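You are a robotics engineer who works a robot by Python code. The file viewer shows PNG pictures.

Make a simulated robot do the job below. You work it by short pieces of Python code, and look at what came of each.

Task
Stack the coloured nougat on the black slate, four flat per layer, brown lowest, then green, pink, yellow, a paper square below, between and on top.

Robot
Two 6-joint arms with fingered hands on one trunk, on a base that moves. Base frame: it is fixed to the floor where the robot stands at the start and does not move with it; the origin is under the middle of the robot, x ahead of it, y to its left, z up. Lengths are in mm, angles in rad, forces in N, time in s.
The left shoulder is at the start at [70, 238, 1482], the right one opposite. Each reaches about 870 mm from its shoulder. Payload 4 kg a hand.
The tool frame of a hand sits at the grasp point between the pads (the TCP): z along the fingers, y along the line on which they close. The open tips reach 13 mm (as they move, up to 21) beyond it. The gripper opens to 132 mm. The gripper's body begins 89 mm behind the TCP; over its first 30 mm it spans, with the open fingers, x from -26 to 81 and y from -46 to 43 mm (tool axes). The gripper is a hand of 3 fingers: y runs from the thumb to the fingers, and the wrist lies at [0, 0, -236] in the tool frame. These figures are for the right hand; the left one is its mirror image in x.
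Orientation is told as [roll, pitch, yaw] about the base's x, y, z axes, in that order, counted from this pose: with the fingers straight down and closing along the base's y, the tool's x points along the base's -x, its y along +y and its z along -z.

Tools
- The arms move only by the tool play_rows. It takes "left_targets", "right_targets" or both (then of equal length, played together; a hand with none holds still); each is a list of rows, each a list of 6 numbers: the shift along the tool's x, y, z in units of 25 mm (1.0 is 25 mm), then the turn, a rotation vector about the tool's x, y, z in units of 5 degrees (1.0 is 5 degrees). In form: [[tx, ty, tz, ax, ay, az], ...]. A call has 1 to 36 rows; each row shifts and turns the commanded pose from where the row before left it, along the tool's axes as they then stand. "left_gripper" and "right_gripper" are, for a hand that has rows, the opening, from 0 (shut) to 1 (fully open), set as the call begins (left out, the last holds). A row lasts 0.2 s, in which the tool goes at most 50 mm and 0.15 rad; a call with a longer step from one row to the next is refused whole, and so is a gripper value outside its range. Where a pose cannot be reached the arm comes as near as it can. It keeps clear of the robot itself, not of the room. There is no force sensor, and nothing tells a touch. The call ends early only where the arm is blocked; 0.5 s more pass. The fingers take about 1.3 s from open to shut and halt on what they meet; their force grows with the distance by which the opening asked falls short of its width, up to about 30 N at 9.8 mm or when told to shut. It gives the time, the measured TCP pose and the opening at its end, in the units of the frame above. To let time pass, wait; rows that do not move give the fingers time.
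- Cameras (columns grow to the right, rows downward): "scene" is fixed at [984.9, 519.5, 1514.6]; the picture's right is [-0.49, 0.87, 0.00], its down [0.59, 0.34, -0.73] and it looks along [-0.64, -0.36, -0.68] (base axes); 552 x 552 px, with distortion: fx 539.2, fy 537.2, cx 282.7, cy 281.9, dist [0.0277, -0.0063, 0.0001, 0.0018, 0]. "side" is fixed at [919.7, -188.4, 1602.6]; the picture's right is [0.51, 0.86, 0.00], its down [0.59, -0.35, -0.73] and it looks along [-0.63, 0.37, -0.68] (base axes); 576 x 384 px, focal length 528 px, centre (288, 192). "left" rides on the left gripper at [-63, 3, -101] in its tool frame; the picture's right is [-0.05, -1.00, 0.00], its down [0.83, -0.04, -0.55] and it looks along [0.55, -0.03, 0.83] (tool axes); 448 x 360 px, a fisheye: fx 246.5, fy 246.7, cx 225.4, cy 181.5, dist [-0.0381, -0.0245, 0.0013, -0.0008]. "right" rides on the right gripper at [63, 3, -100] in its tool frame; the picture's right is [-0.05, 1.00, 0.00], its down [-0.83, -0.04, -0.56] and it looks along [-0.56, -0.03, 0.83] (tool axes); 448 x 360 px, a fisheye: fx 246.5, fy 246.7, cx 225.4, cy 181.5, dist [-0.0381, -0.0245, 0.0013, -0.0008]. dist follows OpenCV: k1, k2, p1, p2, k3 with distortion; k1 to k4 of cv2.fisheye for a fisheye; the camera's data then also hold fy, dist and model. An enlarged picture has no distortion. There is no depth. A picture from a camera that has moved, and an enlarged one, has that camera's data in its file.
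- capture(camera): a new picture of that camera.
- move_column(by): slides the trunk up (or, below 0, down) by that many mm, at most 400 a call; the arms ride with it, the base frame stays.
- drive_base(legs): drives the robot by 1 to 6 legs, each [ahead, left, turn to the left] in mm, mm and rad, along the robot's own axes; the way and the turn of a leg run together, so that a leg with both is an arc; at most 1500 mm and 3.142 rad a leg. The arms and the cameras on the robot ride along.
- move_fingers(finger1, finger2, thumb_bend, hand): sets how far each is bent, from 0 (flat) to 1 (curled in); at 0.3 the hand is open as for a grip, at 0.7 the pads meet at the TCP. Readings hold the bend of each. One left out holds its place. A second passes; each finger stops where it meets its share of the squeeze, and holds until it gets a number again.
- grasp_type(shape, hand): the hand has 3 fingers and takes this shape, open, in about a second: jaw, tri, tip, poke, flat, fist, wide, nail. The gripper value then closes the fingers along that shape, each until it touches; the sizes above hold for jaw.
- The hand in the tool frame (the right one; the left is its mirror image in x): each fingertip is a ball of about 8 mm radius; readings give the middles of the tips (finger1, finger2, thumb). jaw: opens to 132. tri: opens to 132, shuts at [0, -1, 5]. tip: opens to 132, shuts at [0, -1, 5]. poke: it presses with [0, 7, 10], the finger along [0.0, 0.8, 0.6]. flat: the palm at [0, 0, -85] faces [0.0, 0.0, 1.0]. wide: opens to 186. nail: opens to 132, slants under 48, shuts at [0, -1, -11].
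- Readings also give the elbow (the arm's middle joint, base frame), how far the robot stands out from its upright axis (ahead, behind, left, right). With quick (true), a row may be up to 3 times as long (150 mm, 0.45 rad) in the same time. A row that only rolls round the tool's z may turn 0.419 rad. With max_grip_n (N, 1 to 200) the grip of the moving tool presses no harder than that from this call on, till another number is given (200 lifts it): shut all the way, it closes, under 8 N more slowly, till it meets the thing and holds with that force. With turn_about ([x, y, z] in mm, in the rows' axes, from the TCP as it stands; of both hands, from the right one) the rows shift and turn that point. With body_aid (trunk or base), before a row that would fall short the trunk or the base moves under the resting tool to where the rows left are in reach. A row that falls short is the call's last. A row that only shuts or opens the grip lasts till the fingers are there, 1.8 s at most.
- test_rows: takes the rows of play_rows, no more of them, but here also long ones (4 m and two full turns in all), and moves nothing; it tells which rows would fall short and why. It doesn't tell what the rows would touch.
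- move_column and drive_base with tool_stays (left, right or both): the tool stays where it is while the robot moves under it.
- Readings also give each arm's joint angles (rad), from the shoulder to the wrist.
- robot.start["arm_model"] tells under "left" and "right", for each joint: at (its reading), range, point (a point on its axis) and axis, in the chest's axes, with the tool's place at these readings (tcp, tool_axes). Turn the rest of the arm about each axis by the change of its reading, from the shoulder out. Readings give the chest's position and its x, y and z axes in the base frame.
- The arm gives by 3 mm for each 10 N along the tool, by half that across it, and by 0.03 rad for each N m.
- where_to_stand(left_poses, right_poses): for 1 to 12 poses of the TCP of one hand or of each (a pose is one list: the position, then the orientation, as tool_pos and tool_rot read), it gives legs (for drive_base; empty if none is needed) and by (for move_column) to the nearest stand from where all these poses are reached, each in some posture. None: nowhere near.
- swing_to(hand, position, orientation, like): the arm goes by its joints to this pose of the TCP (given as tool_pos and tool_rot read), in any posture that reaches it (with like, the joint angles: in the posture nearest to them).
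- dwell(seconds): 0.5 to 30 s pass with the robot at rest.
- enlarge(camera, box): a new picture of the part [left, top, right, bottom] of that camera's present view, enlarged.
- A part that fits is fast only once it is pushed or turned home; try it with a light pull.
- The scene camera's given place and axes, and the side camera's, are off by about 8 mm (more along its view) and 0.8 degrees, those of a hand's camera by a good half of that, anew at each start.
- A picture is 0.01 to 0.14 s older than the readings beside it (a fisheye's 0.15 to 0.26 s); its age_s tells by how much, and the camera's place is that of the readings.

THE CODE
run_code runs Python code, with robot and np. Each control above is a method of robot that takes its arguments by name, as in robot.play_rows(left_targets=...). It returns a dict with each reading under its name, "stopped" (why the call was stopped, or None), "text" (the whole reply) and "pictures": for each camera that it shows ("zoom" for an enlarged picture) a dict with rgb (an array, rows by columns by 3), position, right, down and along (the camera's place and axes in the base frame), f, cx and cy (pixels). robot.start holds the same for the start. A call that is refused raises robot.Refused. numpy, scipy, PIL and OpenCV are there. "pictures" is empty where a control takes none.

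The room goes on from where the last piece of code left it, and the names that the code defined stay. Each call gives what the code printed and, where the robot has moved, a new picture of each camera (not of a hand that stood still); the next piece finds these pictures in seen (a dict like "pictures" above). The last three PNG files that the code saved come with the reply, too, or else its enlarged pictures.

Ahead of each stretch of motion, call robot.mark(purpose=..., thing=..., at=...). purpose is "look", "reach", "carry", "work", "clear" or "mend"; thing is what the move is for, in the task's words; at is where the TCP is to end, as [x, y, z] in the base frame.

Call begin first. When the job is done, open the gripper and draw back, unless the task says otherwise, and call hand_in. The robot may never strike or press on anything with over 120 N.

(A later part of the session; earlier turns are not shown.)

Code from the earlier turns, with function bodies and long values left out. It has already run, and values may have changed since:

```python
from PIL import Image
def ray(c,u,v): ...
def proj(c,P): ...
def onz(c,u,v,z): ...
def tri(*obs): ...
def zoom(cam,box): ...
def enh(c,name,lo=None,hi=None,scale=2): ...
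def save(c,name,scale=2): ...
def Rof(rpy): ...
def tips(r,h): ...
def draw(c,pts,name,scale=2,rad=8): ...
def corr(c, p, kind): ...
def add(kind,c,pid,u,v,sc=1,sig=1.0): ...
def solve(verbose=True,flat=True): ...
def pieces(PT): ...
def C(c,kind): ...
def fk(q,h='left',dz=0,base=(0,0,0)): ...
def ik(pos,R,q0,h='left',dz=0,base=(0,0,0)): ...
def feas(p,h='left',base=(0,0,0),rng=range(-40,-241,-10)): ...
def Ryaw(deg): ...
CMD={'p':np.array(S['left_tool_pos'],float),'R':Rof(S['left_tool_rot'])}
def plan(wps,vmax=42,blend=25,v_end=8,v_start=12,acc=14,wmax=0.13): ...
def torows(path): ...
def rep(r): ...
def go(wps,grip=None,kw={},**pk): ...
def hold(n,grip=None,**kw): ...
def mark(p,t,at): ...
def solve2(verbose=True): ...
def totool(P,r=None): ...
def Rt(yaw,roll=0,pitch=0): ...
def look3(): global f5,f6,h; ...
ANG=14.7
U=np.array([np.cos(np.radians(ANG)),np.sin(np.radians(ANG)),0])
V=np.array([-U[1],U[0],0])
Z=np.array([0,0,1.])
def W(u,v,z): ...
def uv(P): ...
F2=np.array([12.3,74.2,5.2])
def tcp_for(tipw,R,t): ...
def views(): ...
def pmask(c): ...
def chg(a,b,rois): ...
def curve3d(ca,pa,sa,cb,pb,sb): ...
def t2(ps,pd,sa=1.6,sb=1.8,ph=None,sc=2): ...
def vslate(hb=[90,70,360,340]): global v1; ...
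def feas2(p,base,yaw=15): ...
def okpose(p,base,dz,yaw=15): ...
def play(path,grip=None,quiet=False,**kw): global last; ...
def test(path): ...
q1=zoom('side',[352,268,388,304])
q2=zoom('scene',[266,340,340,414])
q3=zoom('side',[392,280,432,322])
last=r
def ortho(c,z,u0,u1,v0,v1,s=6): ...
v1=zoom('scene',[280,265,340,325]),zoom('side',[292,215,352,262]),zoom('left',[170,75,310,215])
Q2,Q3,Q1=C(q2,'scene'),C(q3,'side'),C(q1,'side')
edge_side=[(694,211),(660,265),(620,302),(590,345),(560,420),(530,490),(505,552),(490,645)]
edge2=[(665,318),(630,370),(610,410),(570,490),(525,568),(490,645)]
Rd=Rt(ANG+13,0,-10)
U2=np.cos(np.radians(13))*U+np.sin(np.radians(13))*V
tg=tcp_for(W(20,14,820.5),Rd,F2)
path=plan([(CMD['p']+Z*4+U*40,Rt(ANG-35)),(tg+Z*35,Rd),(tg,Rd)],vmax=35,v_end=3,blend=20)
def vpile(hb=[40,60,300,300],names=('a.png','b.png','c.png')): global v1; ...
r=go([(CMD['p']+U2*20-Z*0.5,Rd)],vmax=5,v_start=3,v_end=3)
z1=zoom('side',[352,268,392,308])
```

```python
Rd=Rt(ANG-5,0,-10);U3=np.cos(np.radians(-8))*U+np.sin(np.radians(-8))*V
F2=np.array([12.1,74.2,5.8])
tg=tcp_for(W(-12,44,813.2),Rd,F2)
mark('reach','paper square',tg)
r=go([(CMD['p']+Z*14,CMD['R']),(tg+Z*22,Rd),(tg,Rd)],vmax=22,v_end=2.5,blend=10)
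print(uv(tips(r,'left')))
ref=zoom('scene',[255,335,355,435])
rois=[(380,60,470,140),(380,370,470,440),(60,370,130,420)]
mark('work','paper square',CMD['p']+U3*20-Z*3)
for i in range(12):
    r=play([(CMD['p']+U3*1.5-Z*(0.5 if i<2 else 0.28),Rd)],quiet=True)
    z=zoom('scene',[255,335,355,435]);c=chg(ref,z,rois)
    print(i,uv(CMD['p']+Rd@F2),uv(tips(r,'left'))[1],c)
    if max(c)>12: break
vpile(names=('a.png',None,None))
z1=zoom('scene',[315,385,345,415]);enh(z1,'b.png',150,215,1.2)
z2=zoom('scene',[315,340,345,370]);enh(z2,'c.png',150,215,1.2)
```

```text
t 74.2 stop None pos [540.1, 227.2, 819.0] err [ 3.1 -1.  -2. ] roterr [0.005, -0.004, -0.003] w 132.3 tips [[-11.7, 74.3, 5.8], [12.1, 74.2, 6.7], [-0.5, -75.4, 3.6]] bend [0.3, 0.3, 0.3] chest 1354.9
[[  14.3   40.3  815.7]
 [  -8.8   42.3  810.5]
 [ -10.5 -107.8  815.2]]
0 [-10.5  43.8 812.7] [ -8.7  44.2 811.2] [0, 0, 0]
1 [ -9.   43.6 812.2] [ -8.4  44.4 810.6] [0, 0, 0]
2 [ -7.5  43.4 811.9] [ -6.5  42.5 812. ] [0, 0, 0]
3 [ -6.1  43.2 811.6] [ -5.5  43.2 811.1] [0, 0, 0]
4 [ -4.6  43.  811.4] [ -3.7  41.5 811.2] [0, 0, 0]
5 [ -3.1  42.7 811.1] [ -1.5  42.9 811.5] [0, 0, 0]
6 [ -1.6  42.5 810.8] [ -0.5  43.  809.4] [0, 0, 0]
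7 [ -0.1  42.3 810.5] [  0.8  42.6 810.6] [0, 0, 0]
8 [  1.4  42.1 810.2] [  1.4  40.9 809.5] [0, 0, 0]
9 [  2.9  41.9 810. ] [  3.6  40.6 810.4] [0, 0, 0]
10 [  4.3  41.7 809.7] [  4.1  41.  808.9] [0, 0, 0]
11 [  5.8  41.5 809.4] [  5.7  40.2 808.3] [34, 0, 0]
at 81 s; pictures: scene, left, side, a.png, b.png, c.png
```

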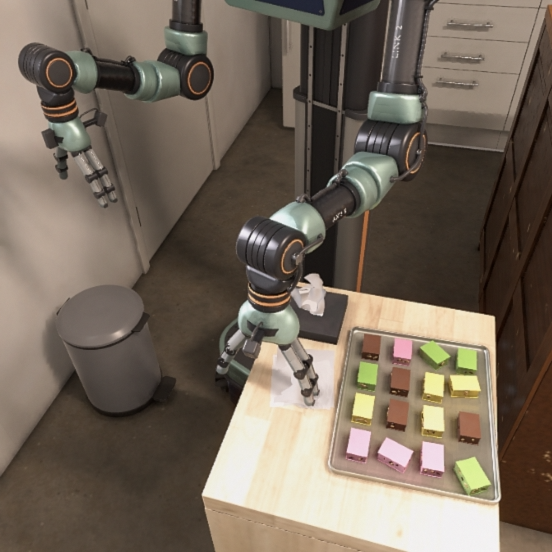

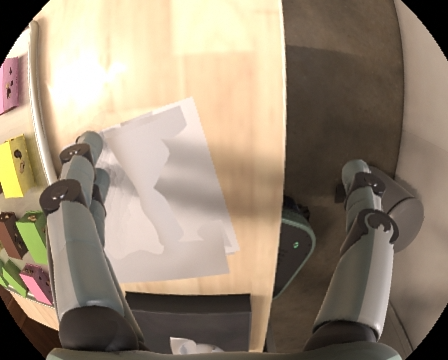

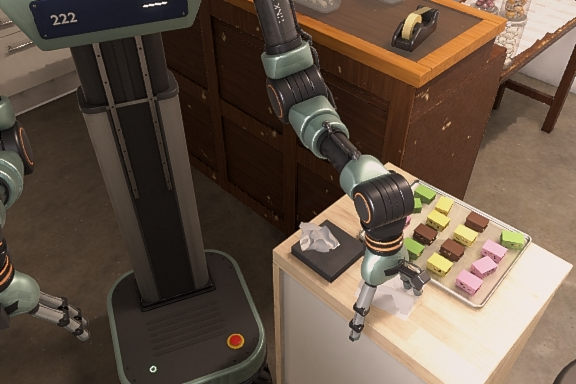

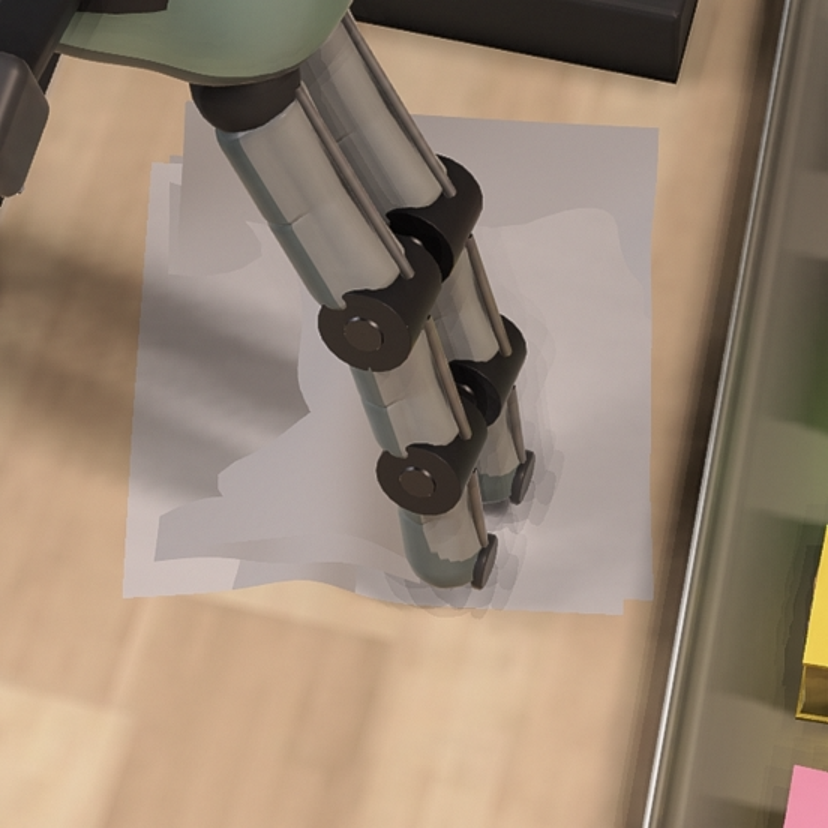

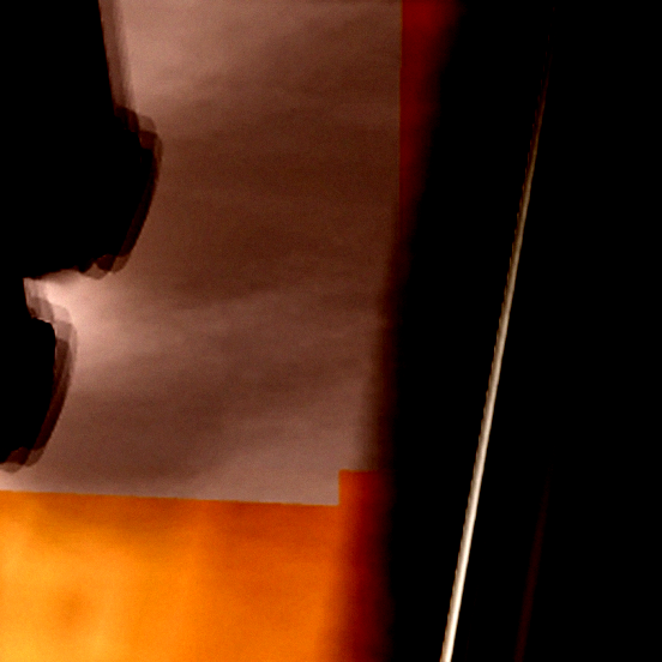

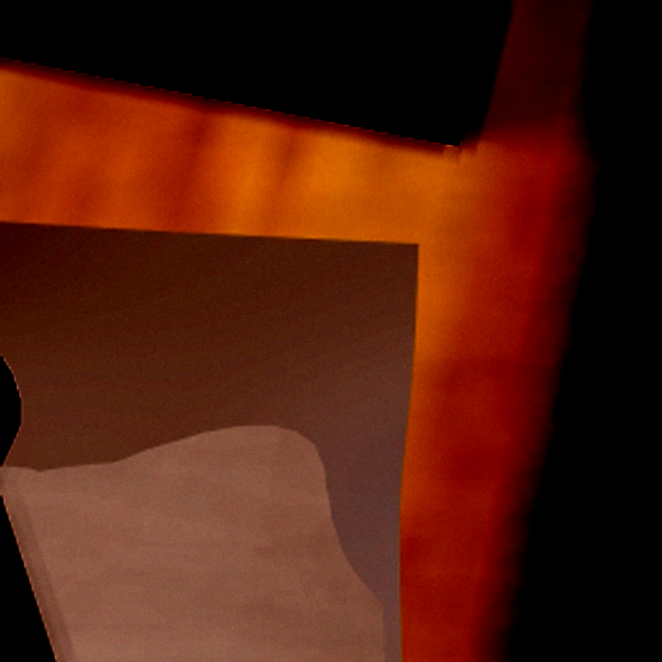

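```python
def corners():
    vpile(names=('a.png',None,None))
    z1=zoom('scene',[305,340,345,420]);
    z2=zoom('side',[352,268,392,308])
    a=np.clip((z1['rgb'].astype(float)-150)/65,0,1)*255;b=np.clip((z2['rgb'].astype(float)-135)/80,0,1)*255
    Image.fromarray(a.astype(np.uint8)).resize((900,900),Image.BICUBIC).save('b.png');Image.fromarray(b.astype(np.uint8)).resize((864,576),Image.BICUBIC).save('c.png')
r=play([(CMD['p']+U3*k,Rd) for k in (1.5,3,4.5,6,7.5)]);print(uv(tips(r,'left'))[1])
corners()
```

```text
t 81.9 stop None pos [561.7, 230.4, 817.9] err [-0.6 -0.8  0.7] roterr [0.004, -0.003, 0.0] w 132.3 tips [[-11.7, 74.3, 5.8], [12.1, 74.2, 6.7], [-0.5, -75.4, 3.6]] bend [0.3, 0.3, 0.3] chest 1354.9
[ 12.6  39.9 809.5]
at 82 s; pictures: scene, left, side, a.png, b.png, c.png
```

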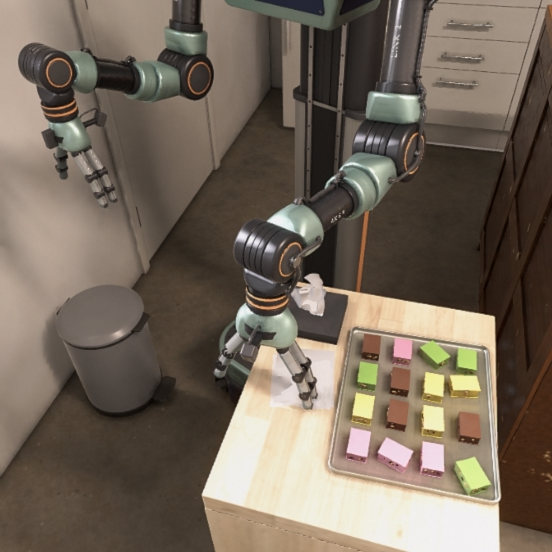

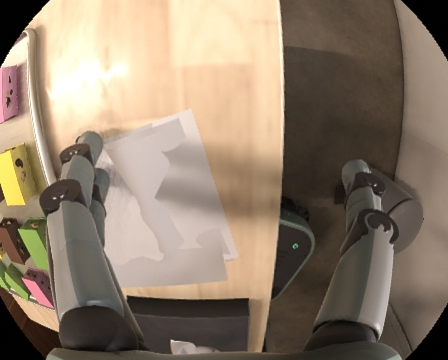

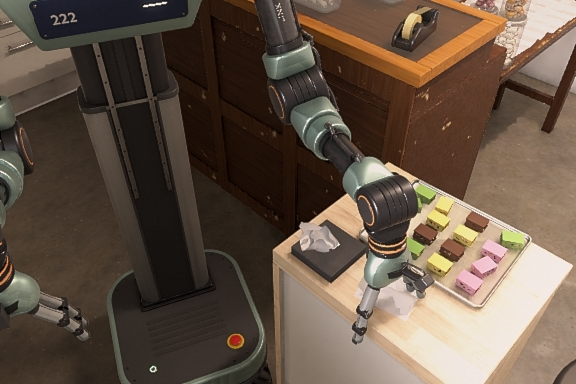

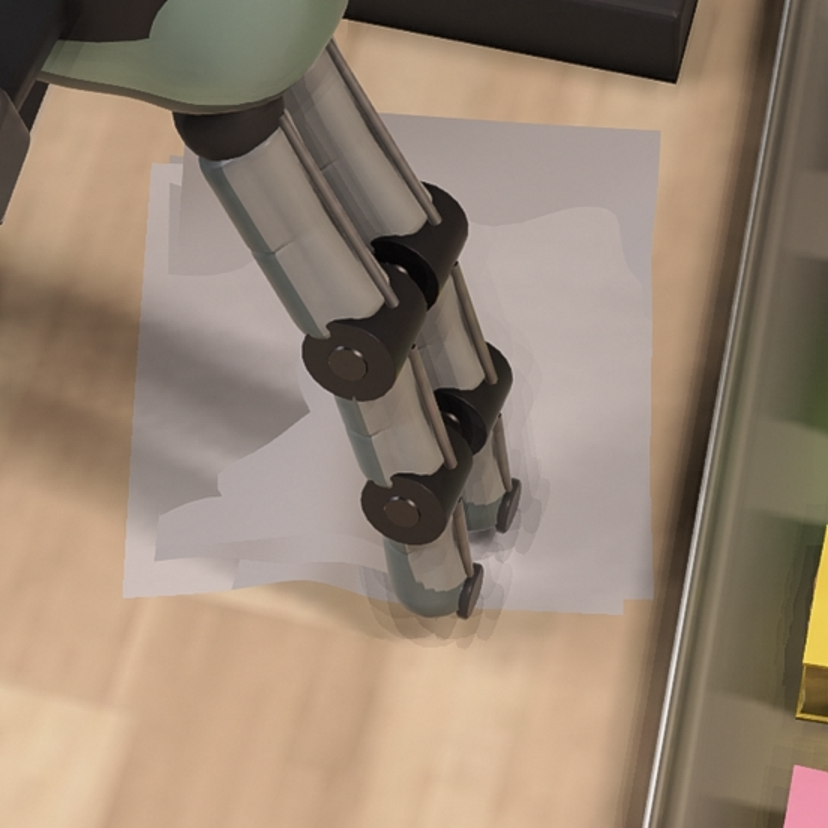

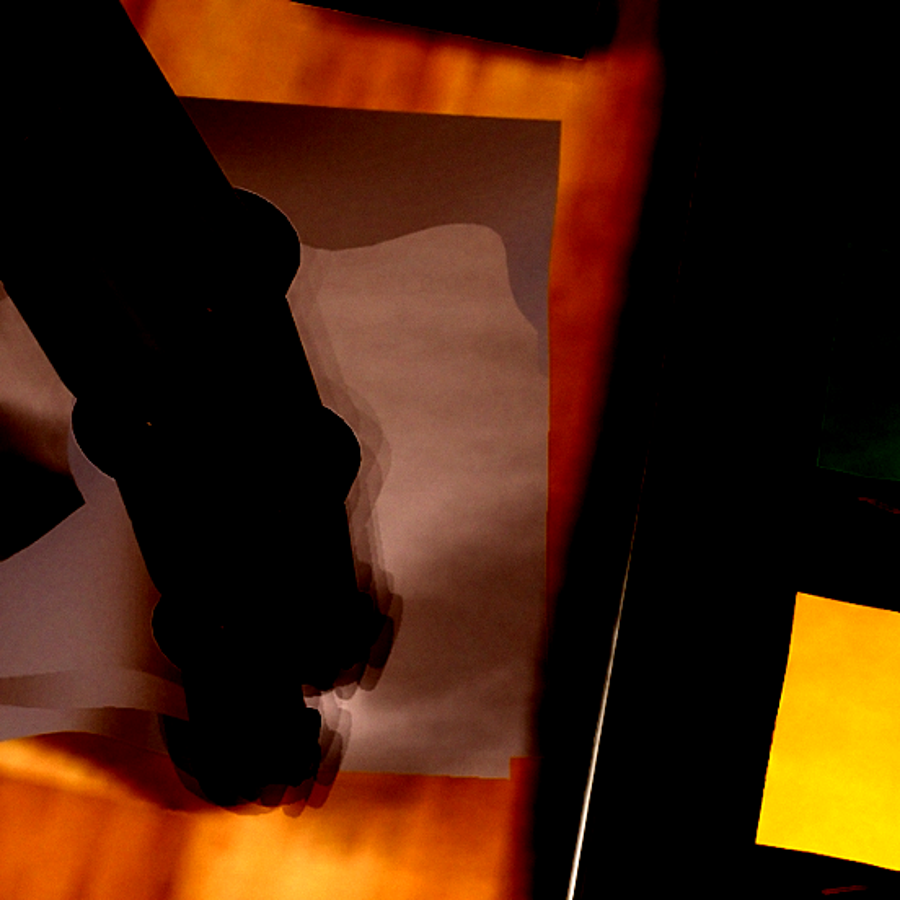

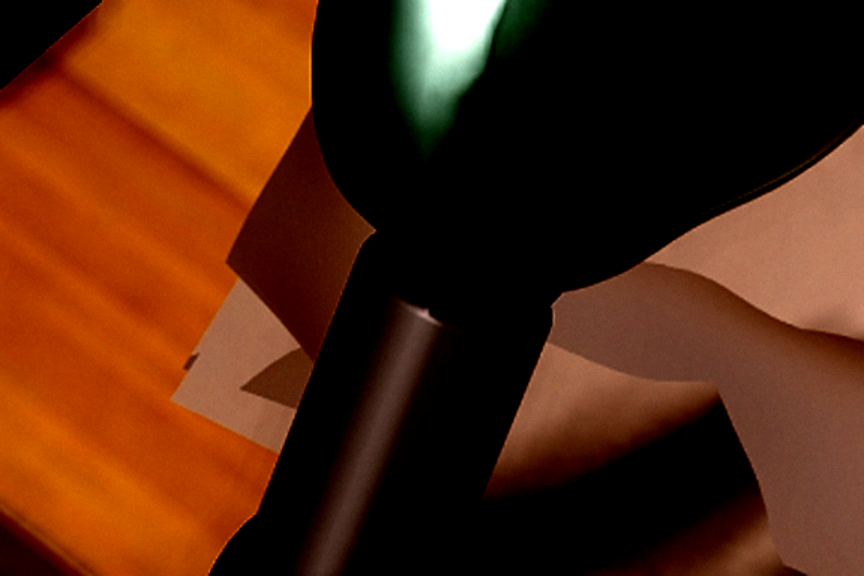

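```python
for i in range(8):
    ref=zoom('scene',[255,335,355,435])
    r=play([(CMD['p']+U3*1.3-Z*0.22,Rd)],quiet=True)
    z=zoom('scene',[255,335,355,435]);c=chg(ref,z,rois)
    print(i,uv(CMD['p']+Rd@F2),uv(tips(r,'left'))[1],c)
    if max(c)>30: break
corners()
```

```text
0 [ 14.5  40.3 809.2] [ 15.2  39.7 808.8] [29, 0, 7]
1 [ 15.8  40.1 809. ] [ 16.   39.3 807.8] [150, 166, 29]
at 83 s; pictures: scene, side, a.png, b.png, c.png
```

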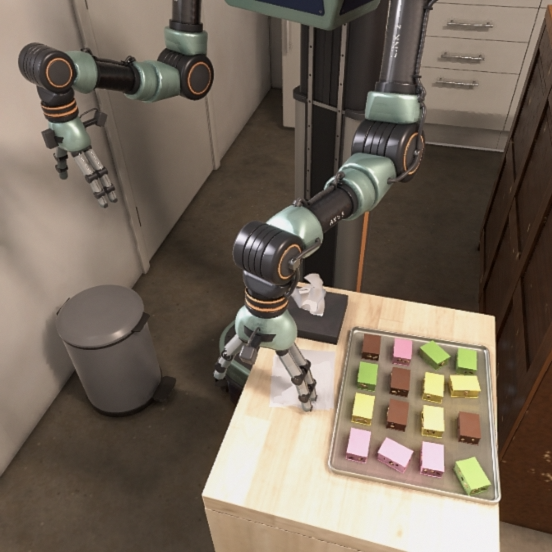

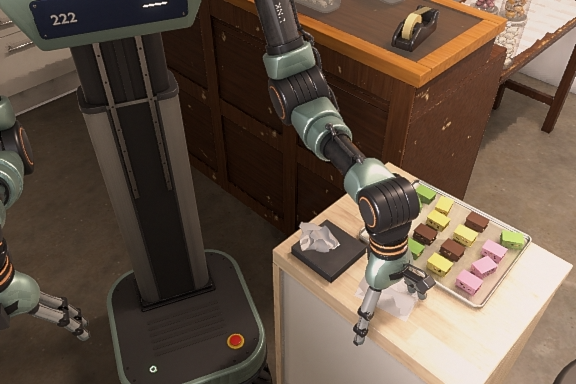

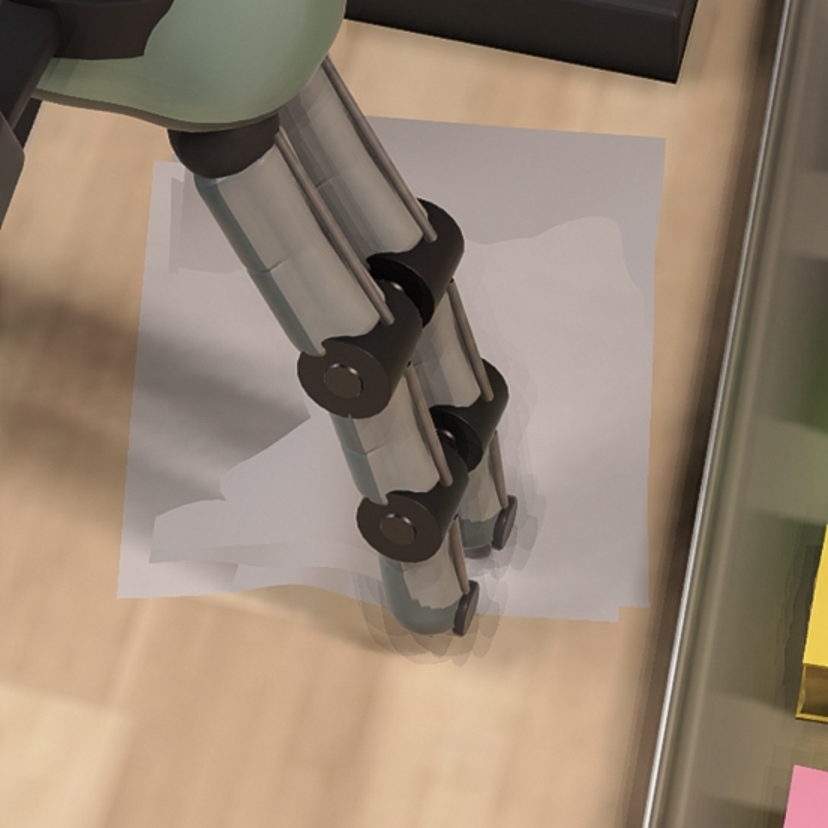

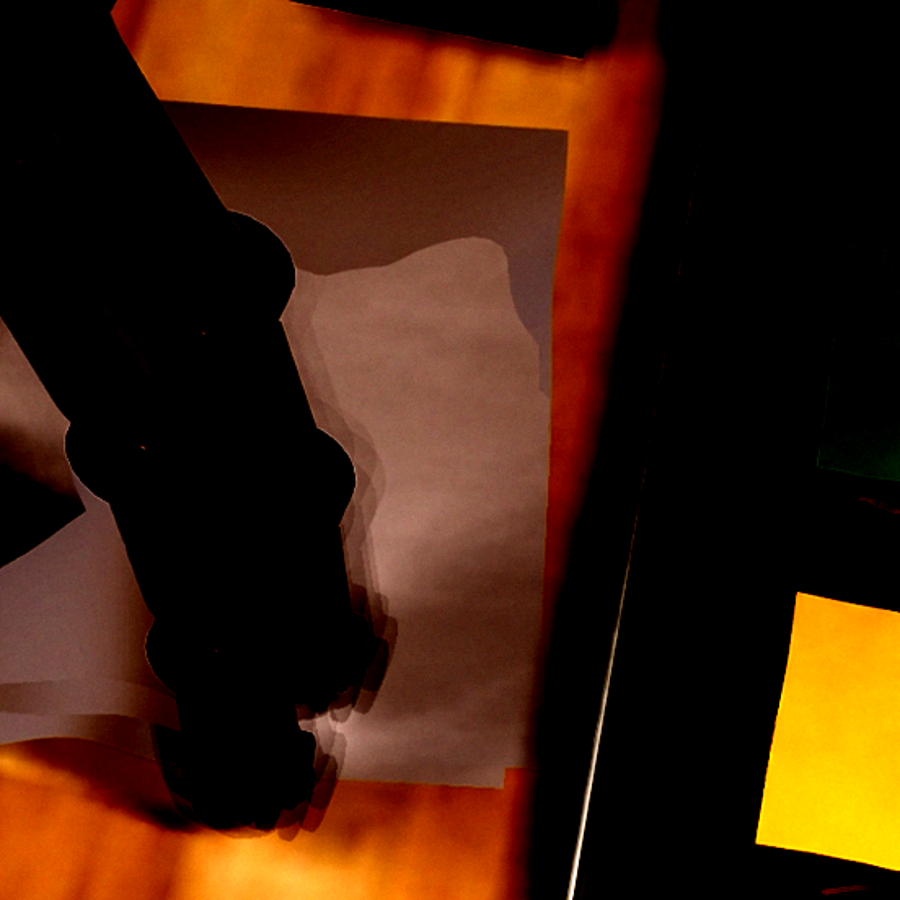

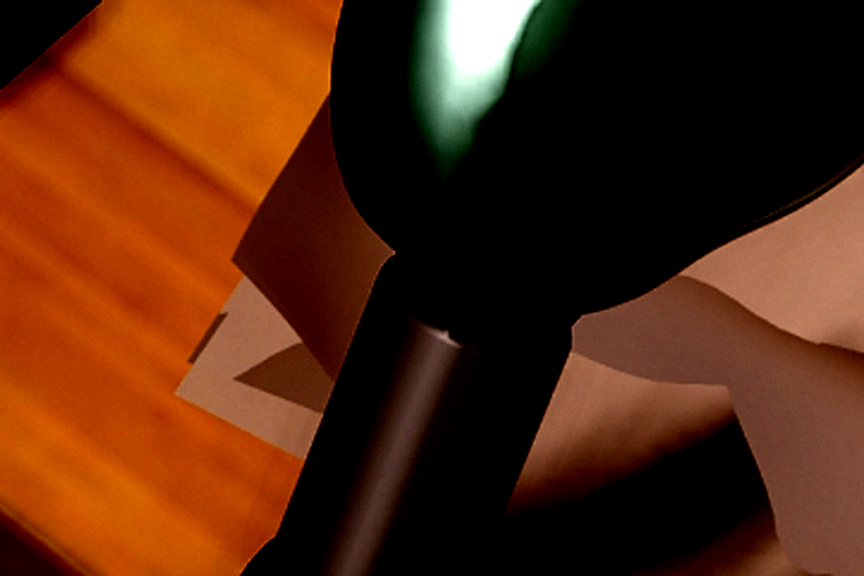

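```python
Rq=Rt(ANG+12-90)
tg=W(-57,-16,822)
mark('reach','paper square',tg)
r=go([(CMD['p']+Z*30,CMD['R'])],vmax=20,v_start=6,v_end=14,kw=dict(quiet=True))
path=plan([(tg+Z*38,Rq),(tg+Z*22,Rq)],vmax=35,v_end=6,blend=8);print(test(path))
r=play(path,grip=24)
print(uv(tips(r,'left')))
vpile([110,60,340,280],names=(None,'b.png','c.png'))
```

```text
every row is in reach
left fingertips at the last pose, as now bent (base frame): [[556.0, 252.0, 839.0], [546.0, 273.0, 839.0], [418.0, 195.0, 840.0]]
t 86.7 stop None pos [482.7, 228.4, 844.1] err [-2.7 -1.6  0.1] roterr [-0.004, -0.002, 0.003] w 24.7 tips [[-12.2, 19.9, 4.8], [11.9, 19.0, 5.8], [0.2, -20.6, 3.2]] bend [0.63, 0.63, 0.62] chest 1354.9
[[-38.  -24.7 839.3]
 [-44.   -1.3 838.3]
 [-80.2 -21.1 840.9]]
at 87 s; pictures: scene, left, side, b.png, c.png
```

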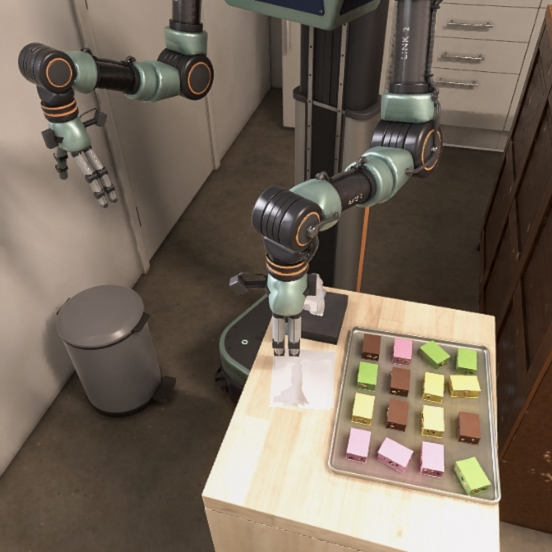

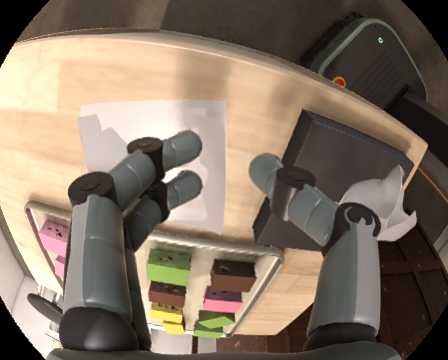

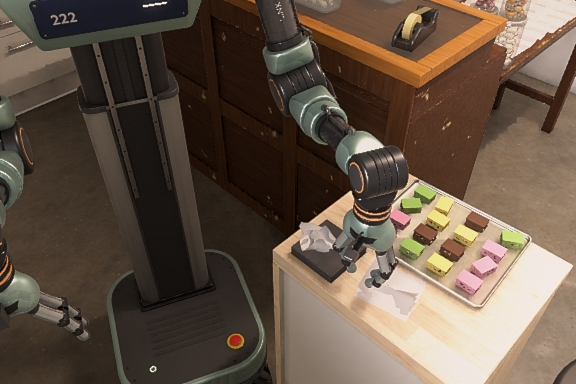

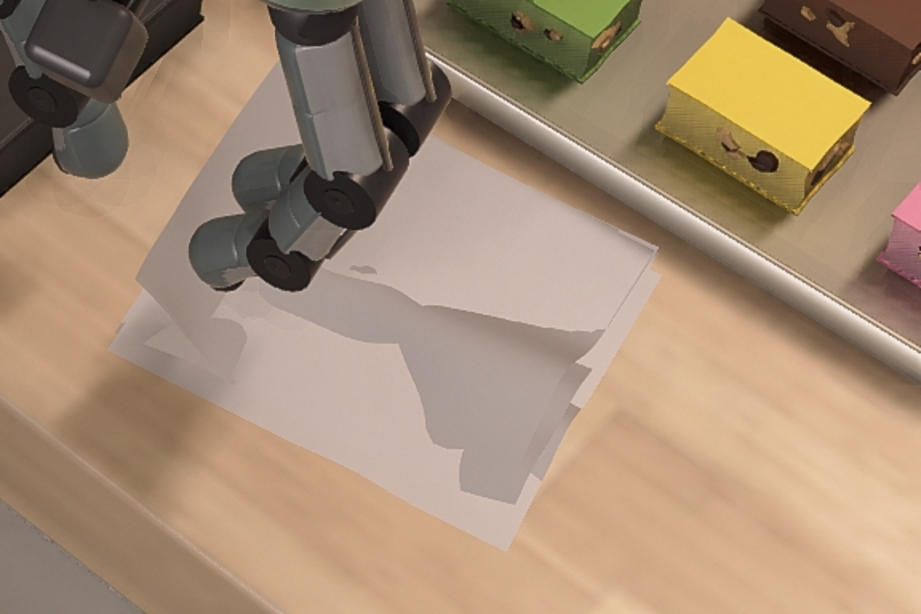

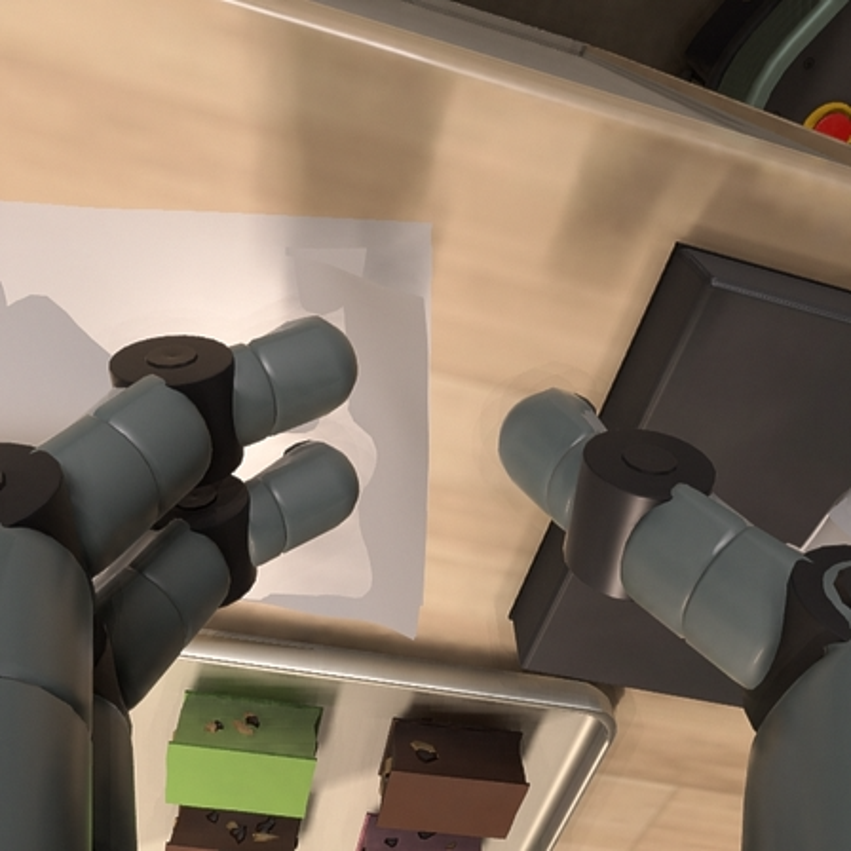

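```python
print(CMD)
for cam in ('scene','side','left'):
    r=robot.capture(camera=cam)
    from PIL import Image
    im=Image.fromarray(r['pictures'][cam]['rgb']); im=im.resize((im.width*2,im.height*2),Image.LANCZOS); im.save(f'{cam}.png')
print(r['text'])
```

```text
{'p': array([485.4, 230. , 844. ]), 'R': array([[-0.4,  0.9,  0. ],
       [ 0.9,  0.4,  0. ],
       [ 0. ,  0. , -1. ]])}
taken
at 87 s; pictures: scene.png, side.png, left.png
```

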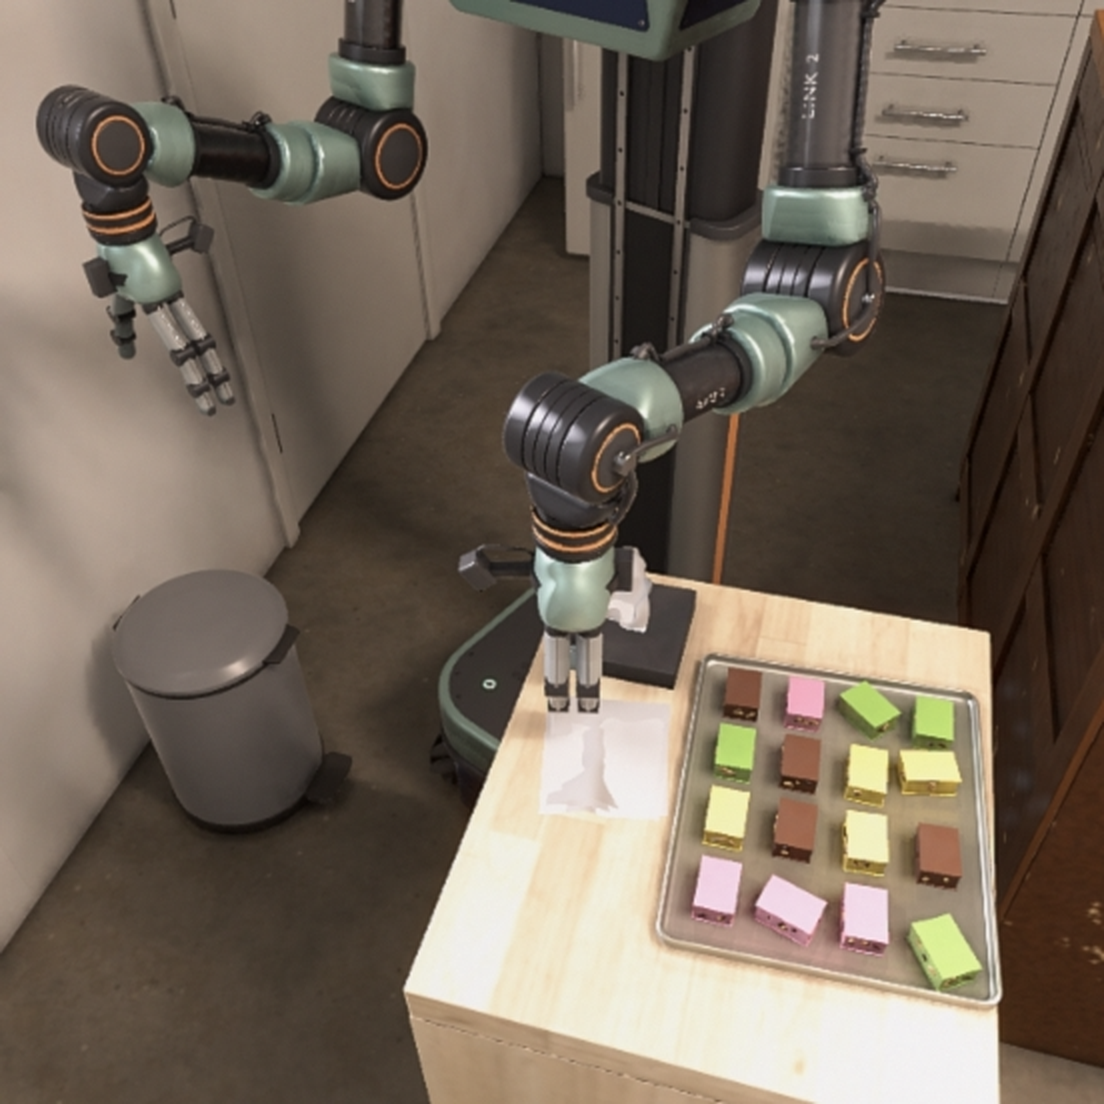

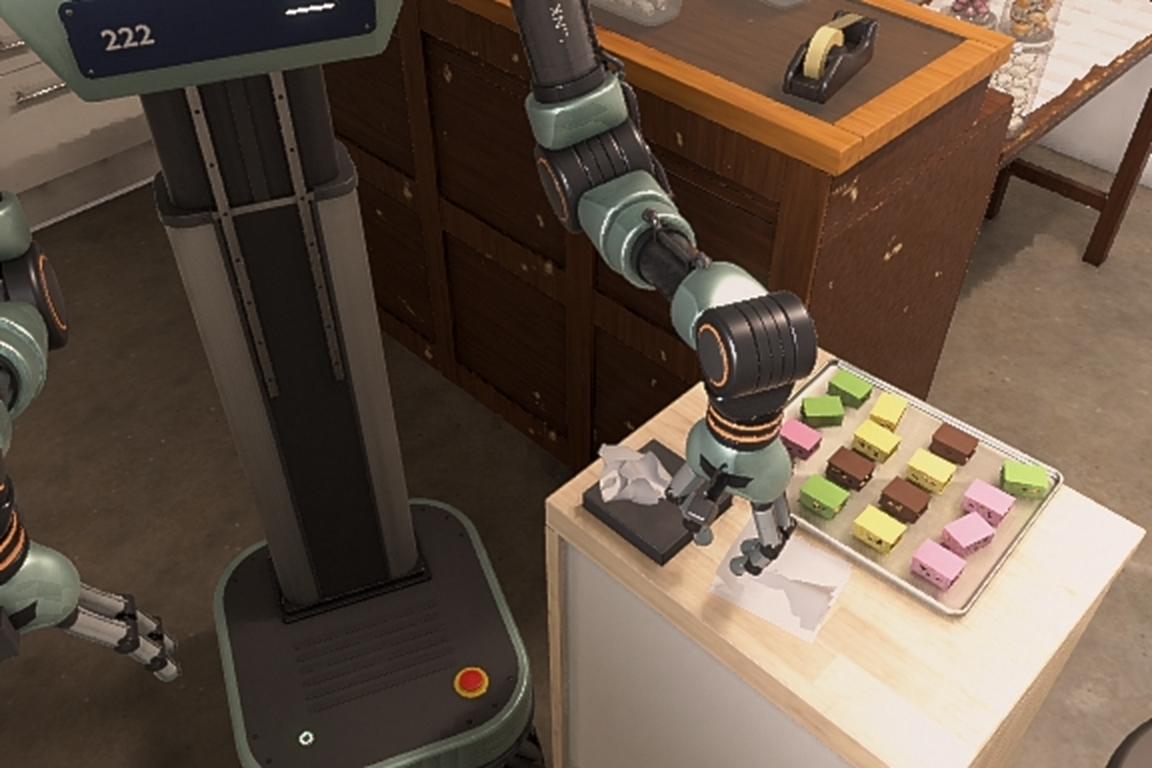

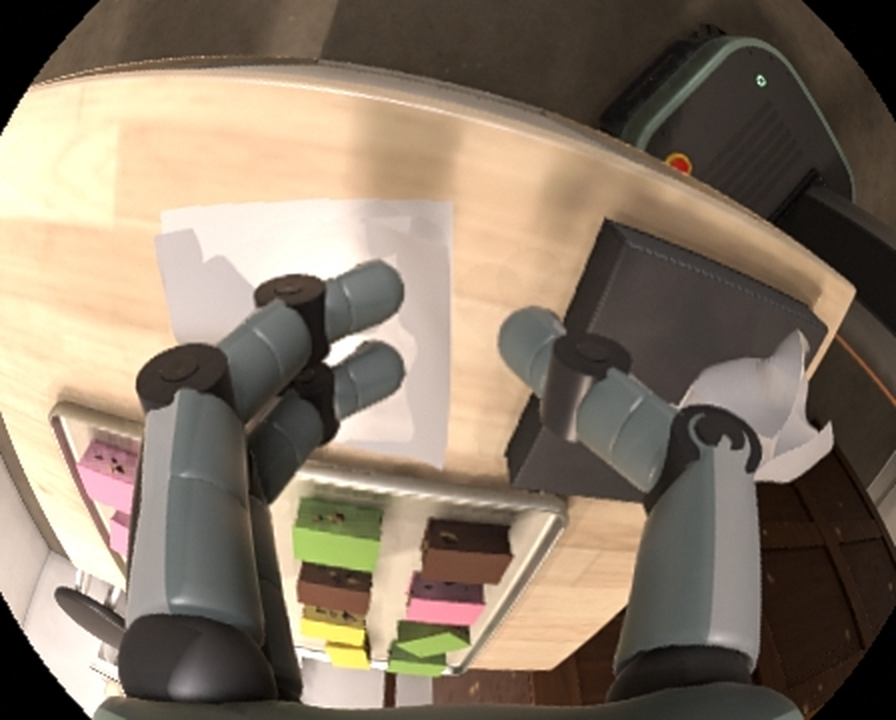

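```python
vpile([60,70,290,270])
print(last['left_fingertips'],last['left_bend'],last['left_gripper_width'])
print([uv(t) for t in tips(last,'left')])
```

```text
[[-12.2, 19.9, 4.8], [11.9, 19.0, 5.8], [0.2, -20.6, 3.2]] [0.63, 0.63, 0.62] 24.7
[array([-38. , -24.7, 839.3]), array([-44. ,  -1.3, 838.3]), array([-80.2, -21.1, 840.9])]
at 87 s; pictures: a.png, b.png, c.png
```

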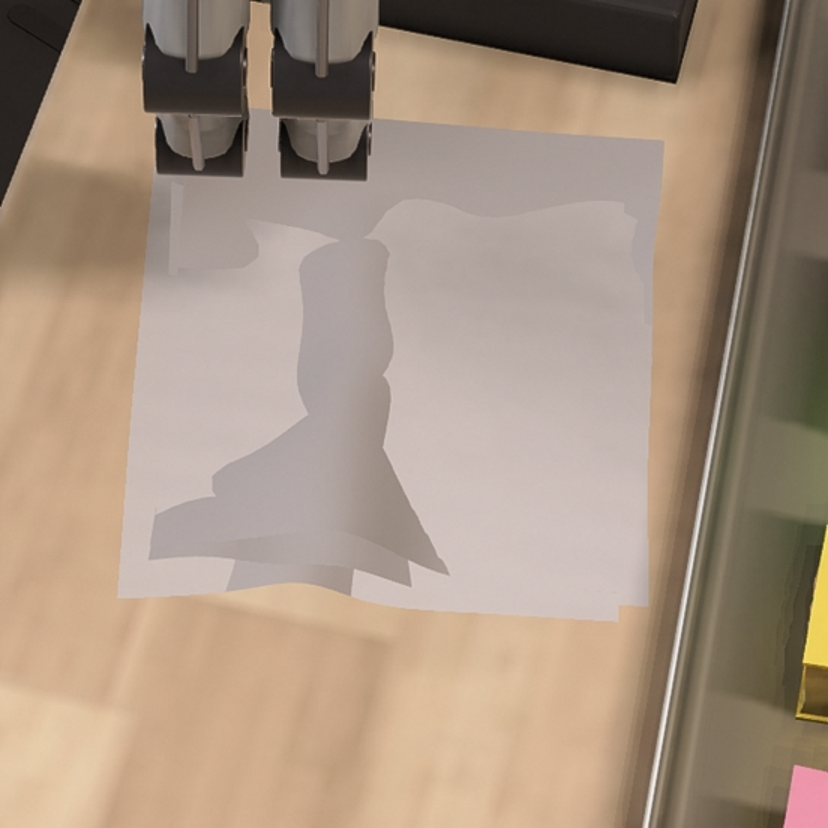

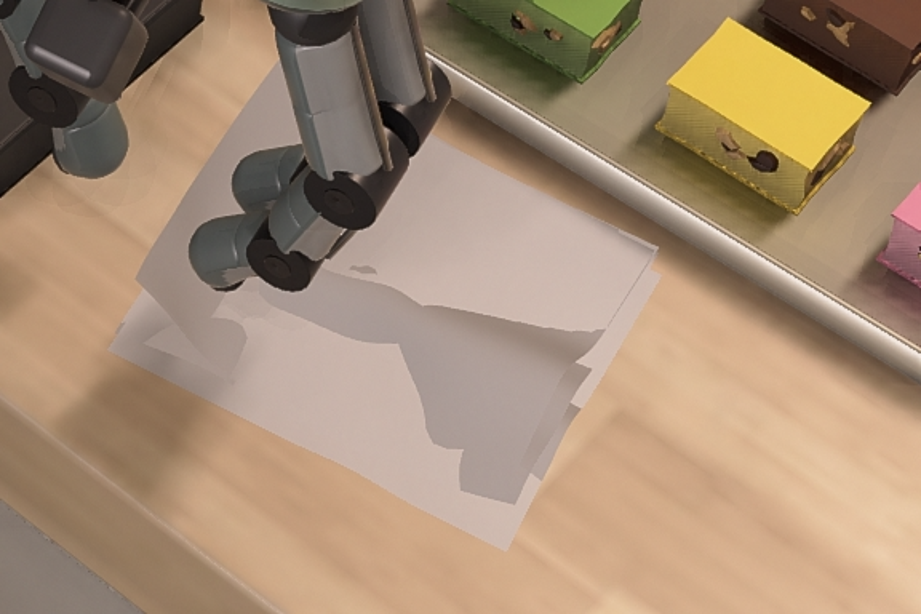

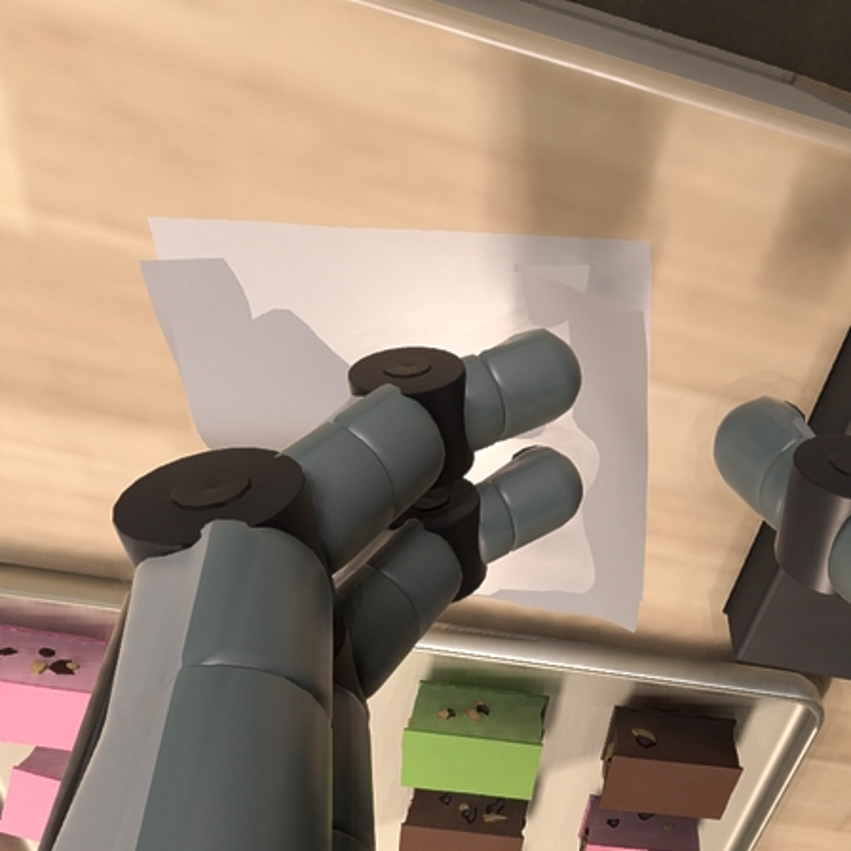

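```python
Rq=CMD['R'].copy()
tg=W(-56,-16,821.5)
mark('reach','paper square',tg)
r=go([(tg,Rq)],vmax=14,v_end=5)
print([uv(t) for t in tips(r,'left')])
vpile([60,70,290,270])
```

```text
t 87.6 stop None pos [484.8, 229.8, 823.2] err [-1.6 -0.5  1.7] roterr [-0.001, -0.0, 0.004] w 24.7 tips [[-12.2, 19.9, 4.8], [11.7, 19.9, 4.6], [0.2, -20.6, 3.2]] bend [0.63, 0.63, 0.62] chest 1354.9
[array([-35.6, -23.8, 818.4]), array([-40.7,  -0.4, 818.6]), array([-77.8, -20.2, 820. ])]
at 88 s; pictures: scene, left, side, a.png, b.png, c.png
```

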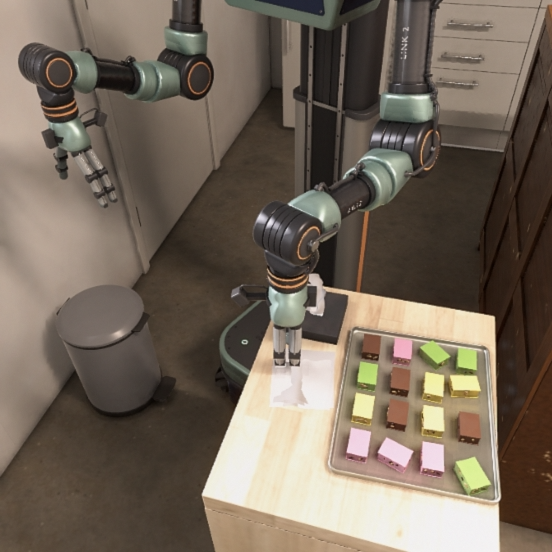

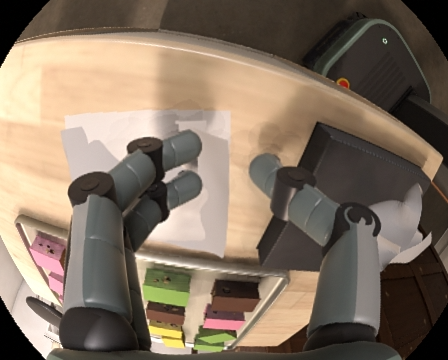

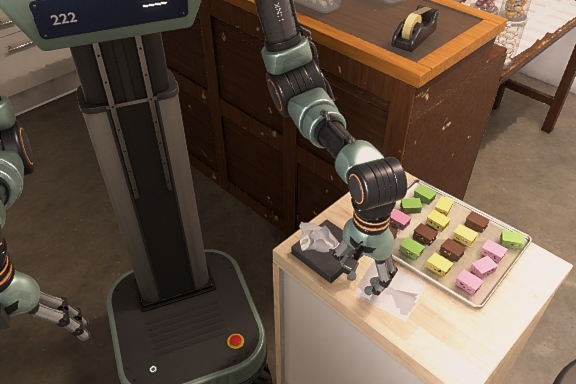

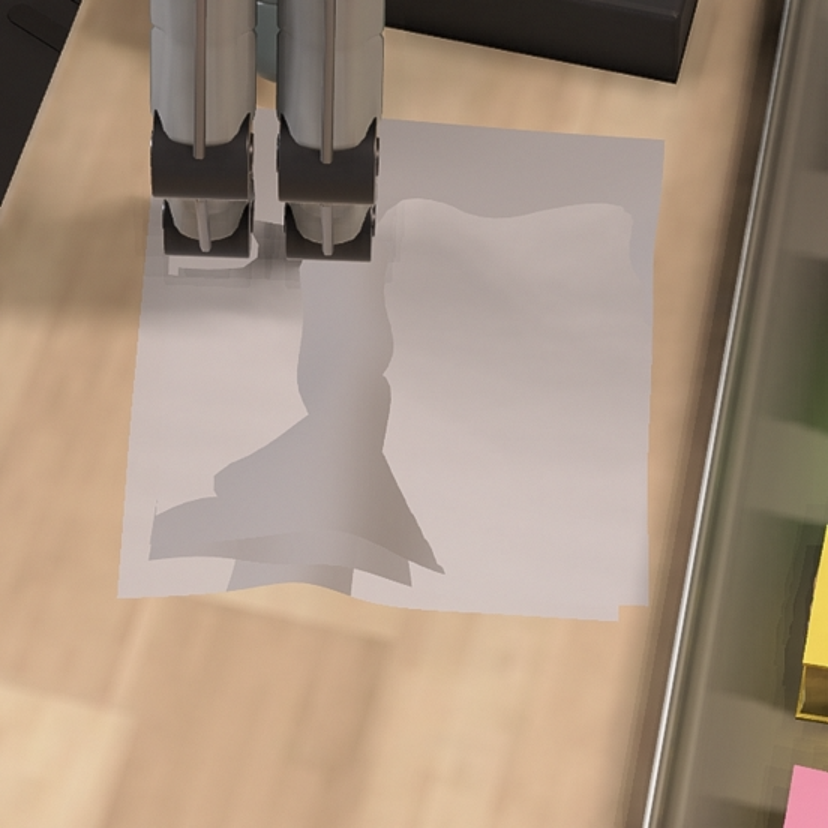

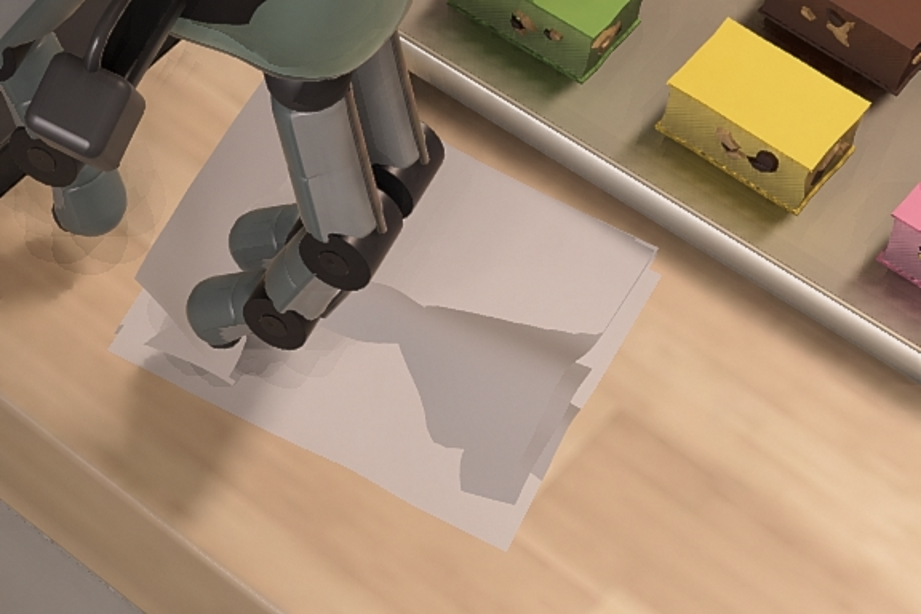

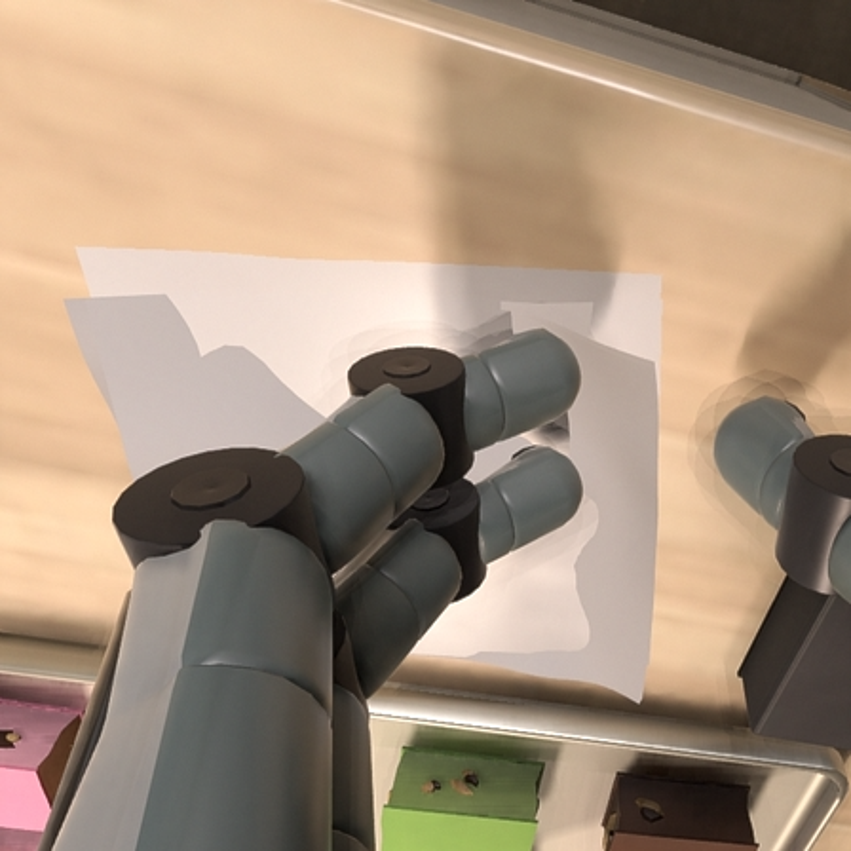

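```python
tg=W(-56,-16,818.5)
mark('reach','paper square',tg)
r=go([(tg,Rq)],vmax=14,v_end=5)
r=robot.move_fingers(thumb_bend=0.77,finger1=0.63,finger2=0.63,hand='left');last=r;rep(r)
print([uv(t) for t in tips(r,'left')])
vpile([110,90,290,270])
```

```text
t 88.2 stop None pos [486.7, 230.3, 818.9] err [ 0.3 -0.   0.4] roterr [-0.001, -0.0, 0.004] w 24.7 tips [[-12.2, 19.9, 4.8], [11.7, 19.9, 4.6], [0.2, -20.6, 3.2]] bend [0.63, 0.63, 0.62] chest 1354.9
t 89.1 stop None pos [486.9, 230.4, 819.1] err [0.5 0.1 0.6] roterr [-0.001, -0.0, 0.004] w 6.9 tips [[-12.2, 19.9, 4.8], [11.7, 19.9, 4.6], [-0.1, 1.6, -2.7]] bend [0.63, 0.63, 0.76] chest 1354.9
[array([-33.5, -23.7, 814.3]), array([-38.5,  -0.4, 814.5]), array([-53.9, -15.8, 821.8])]
at 89 s; pictures: scene, left, side, a.png, b.png, c.png
```

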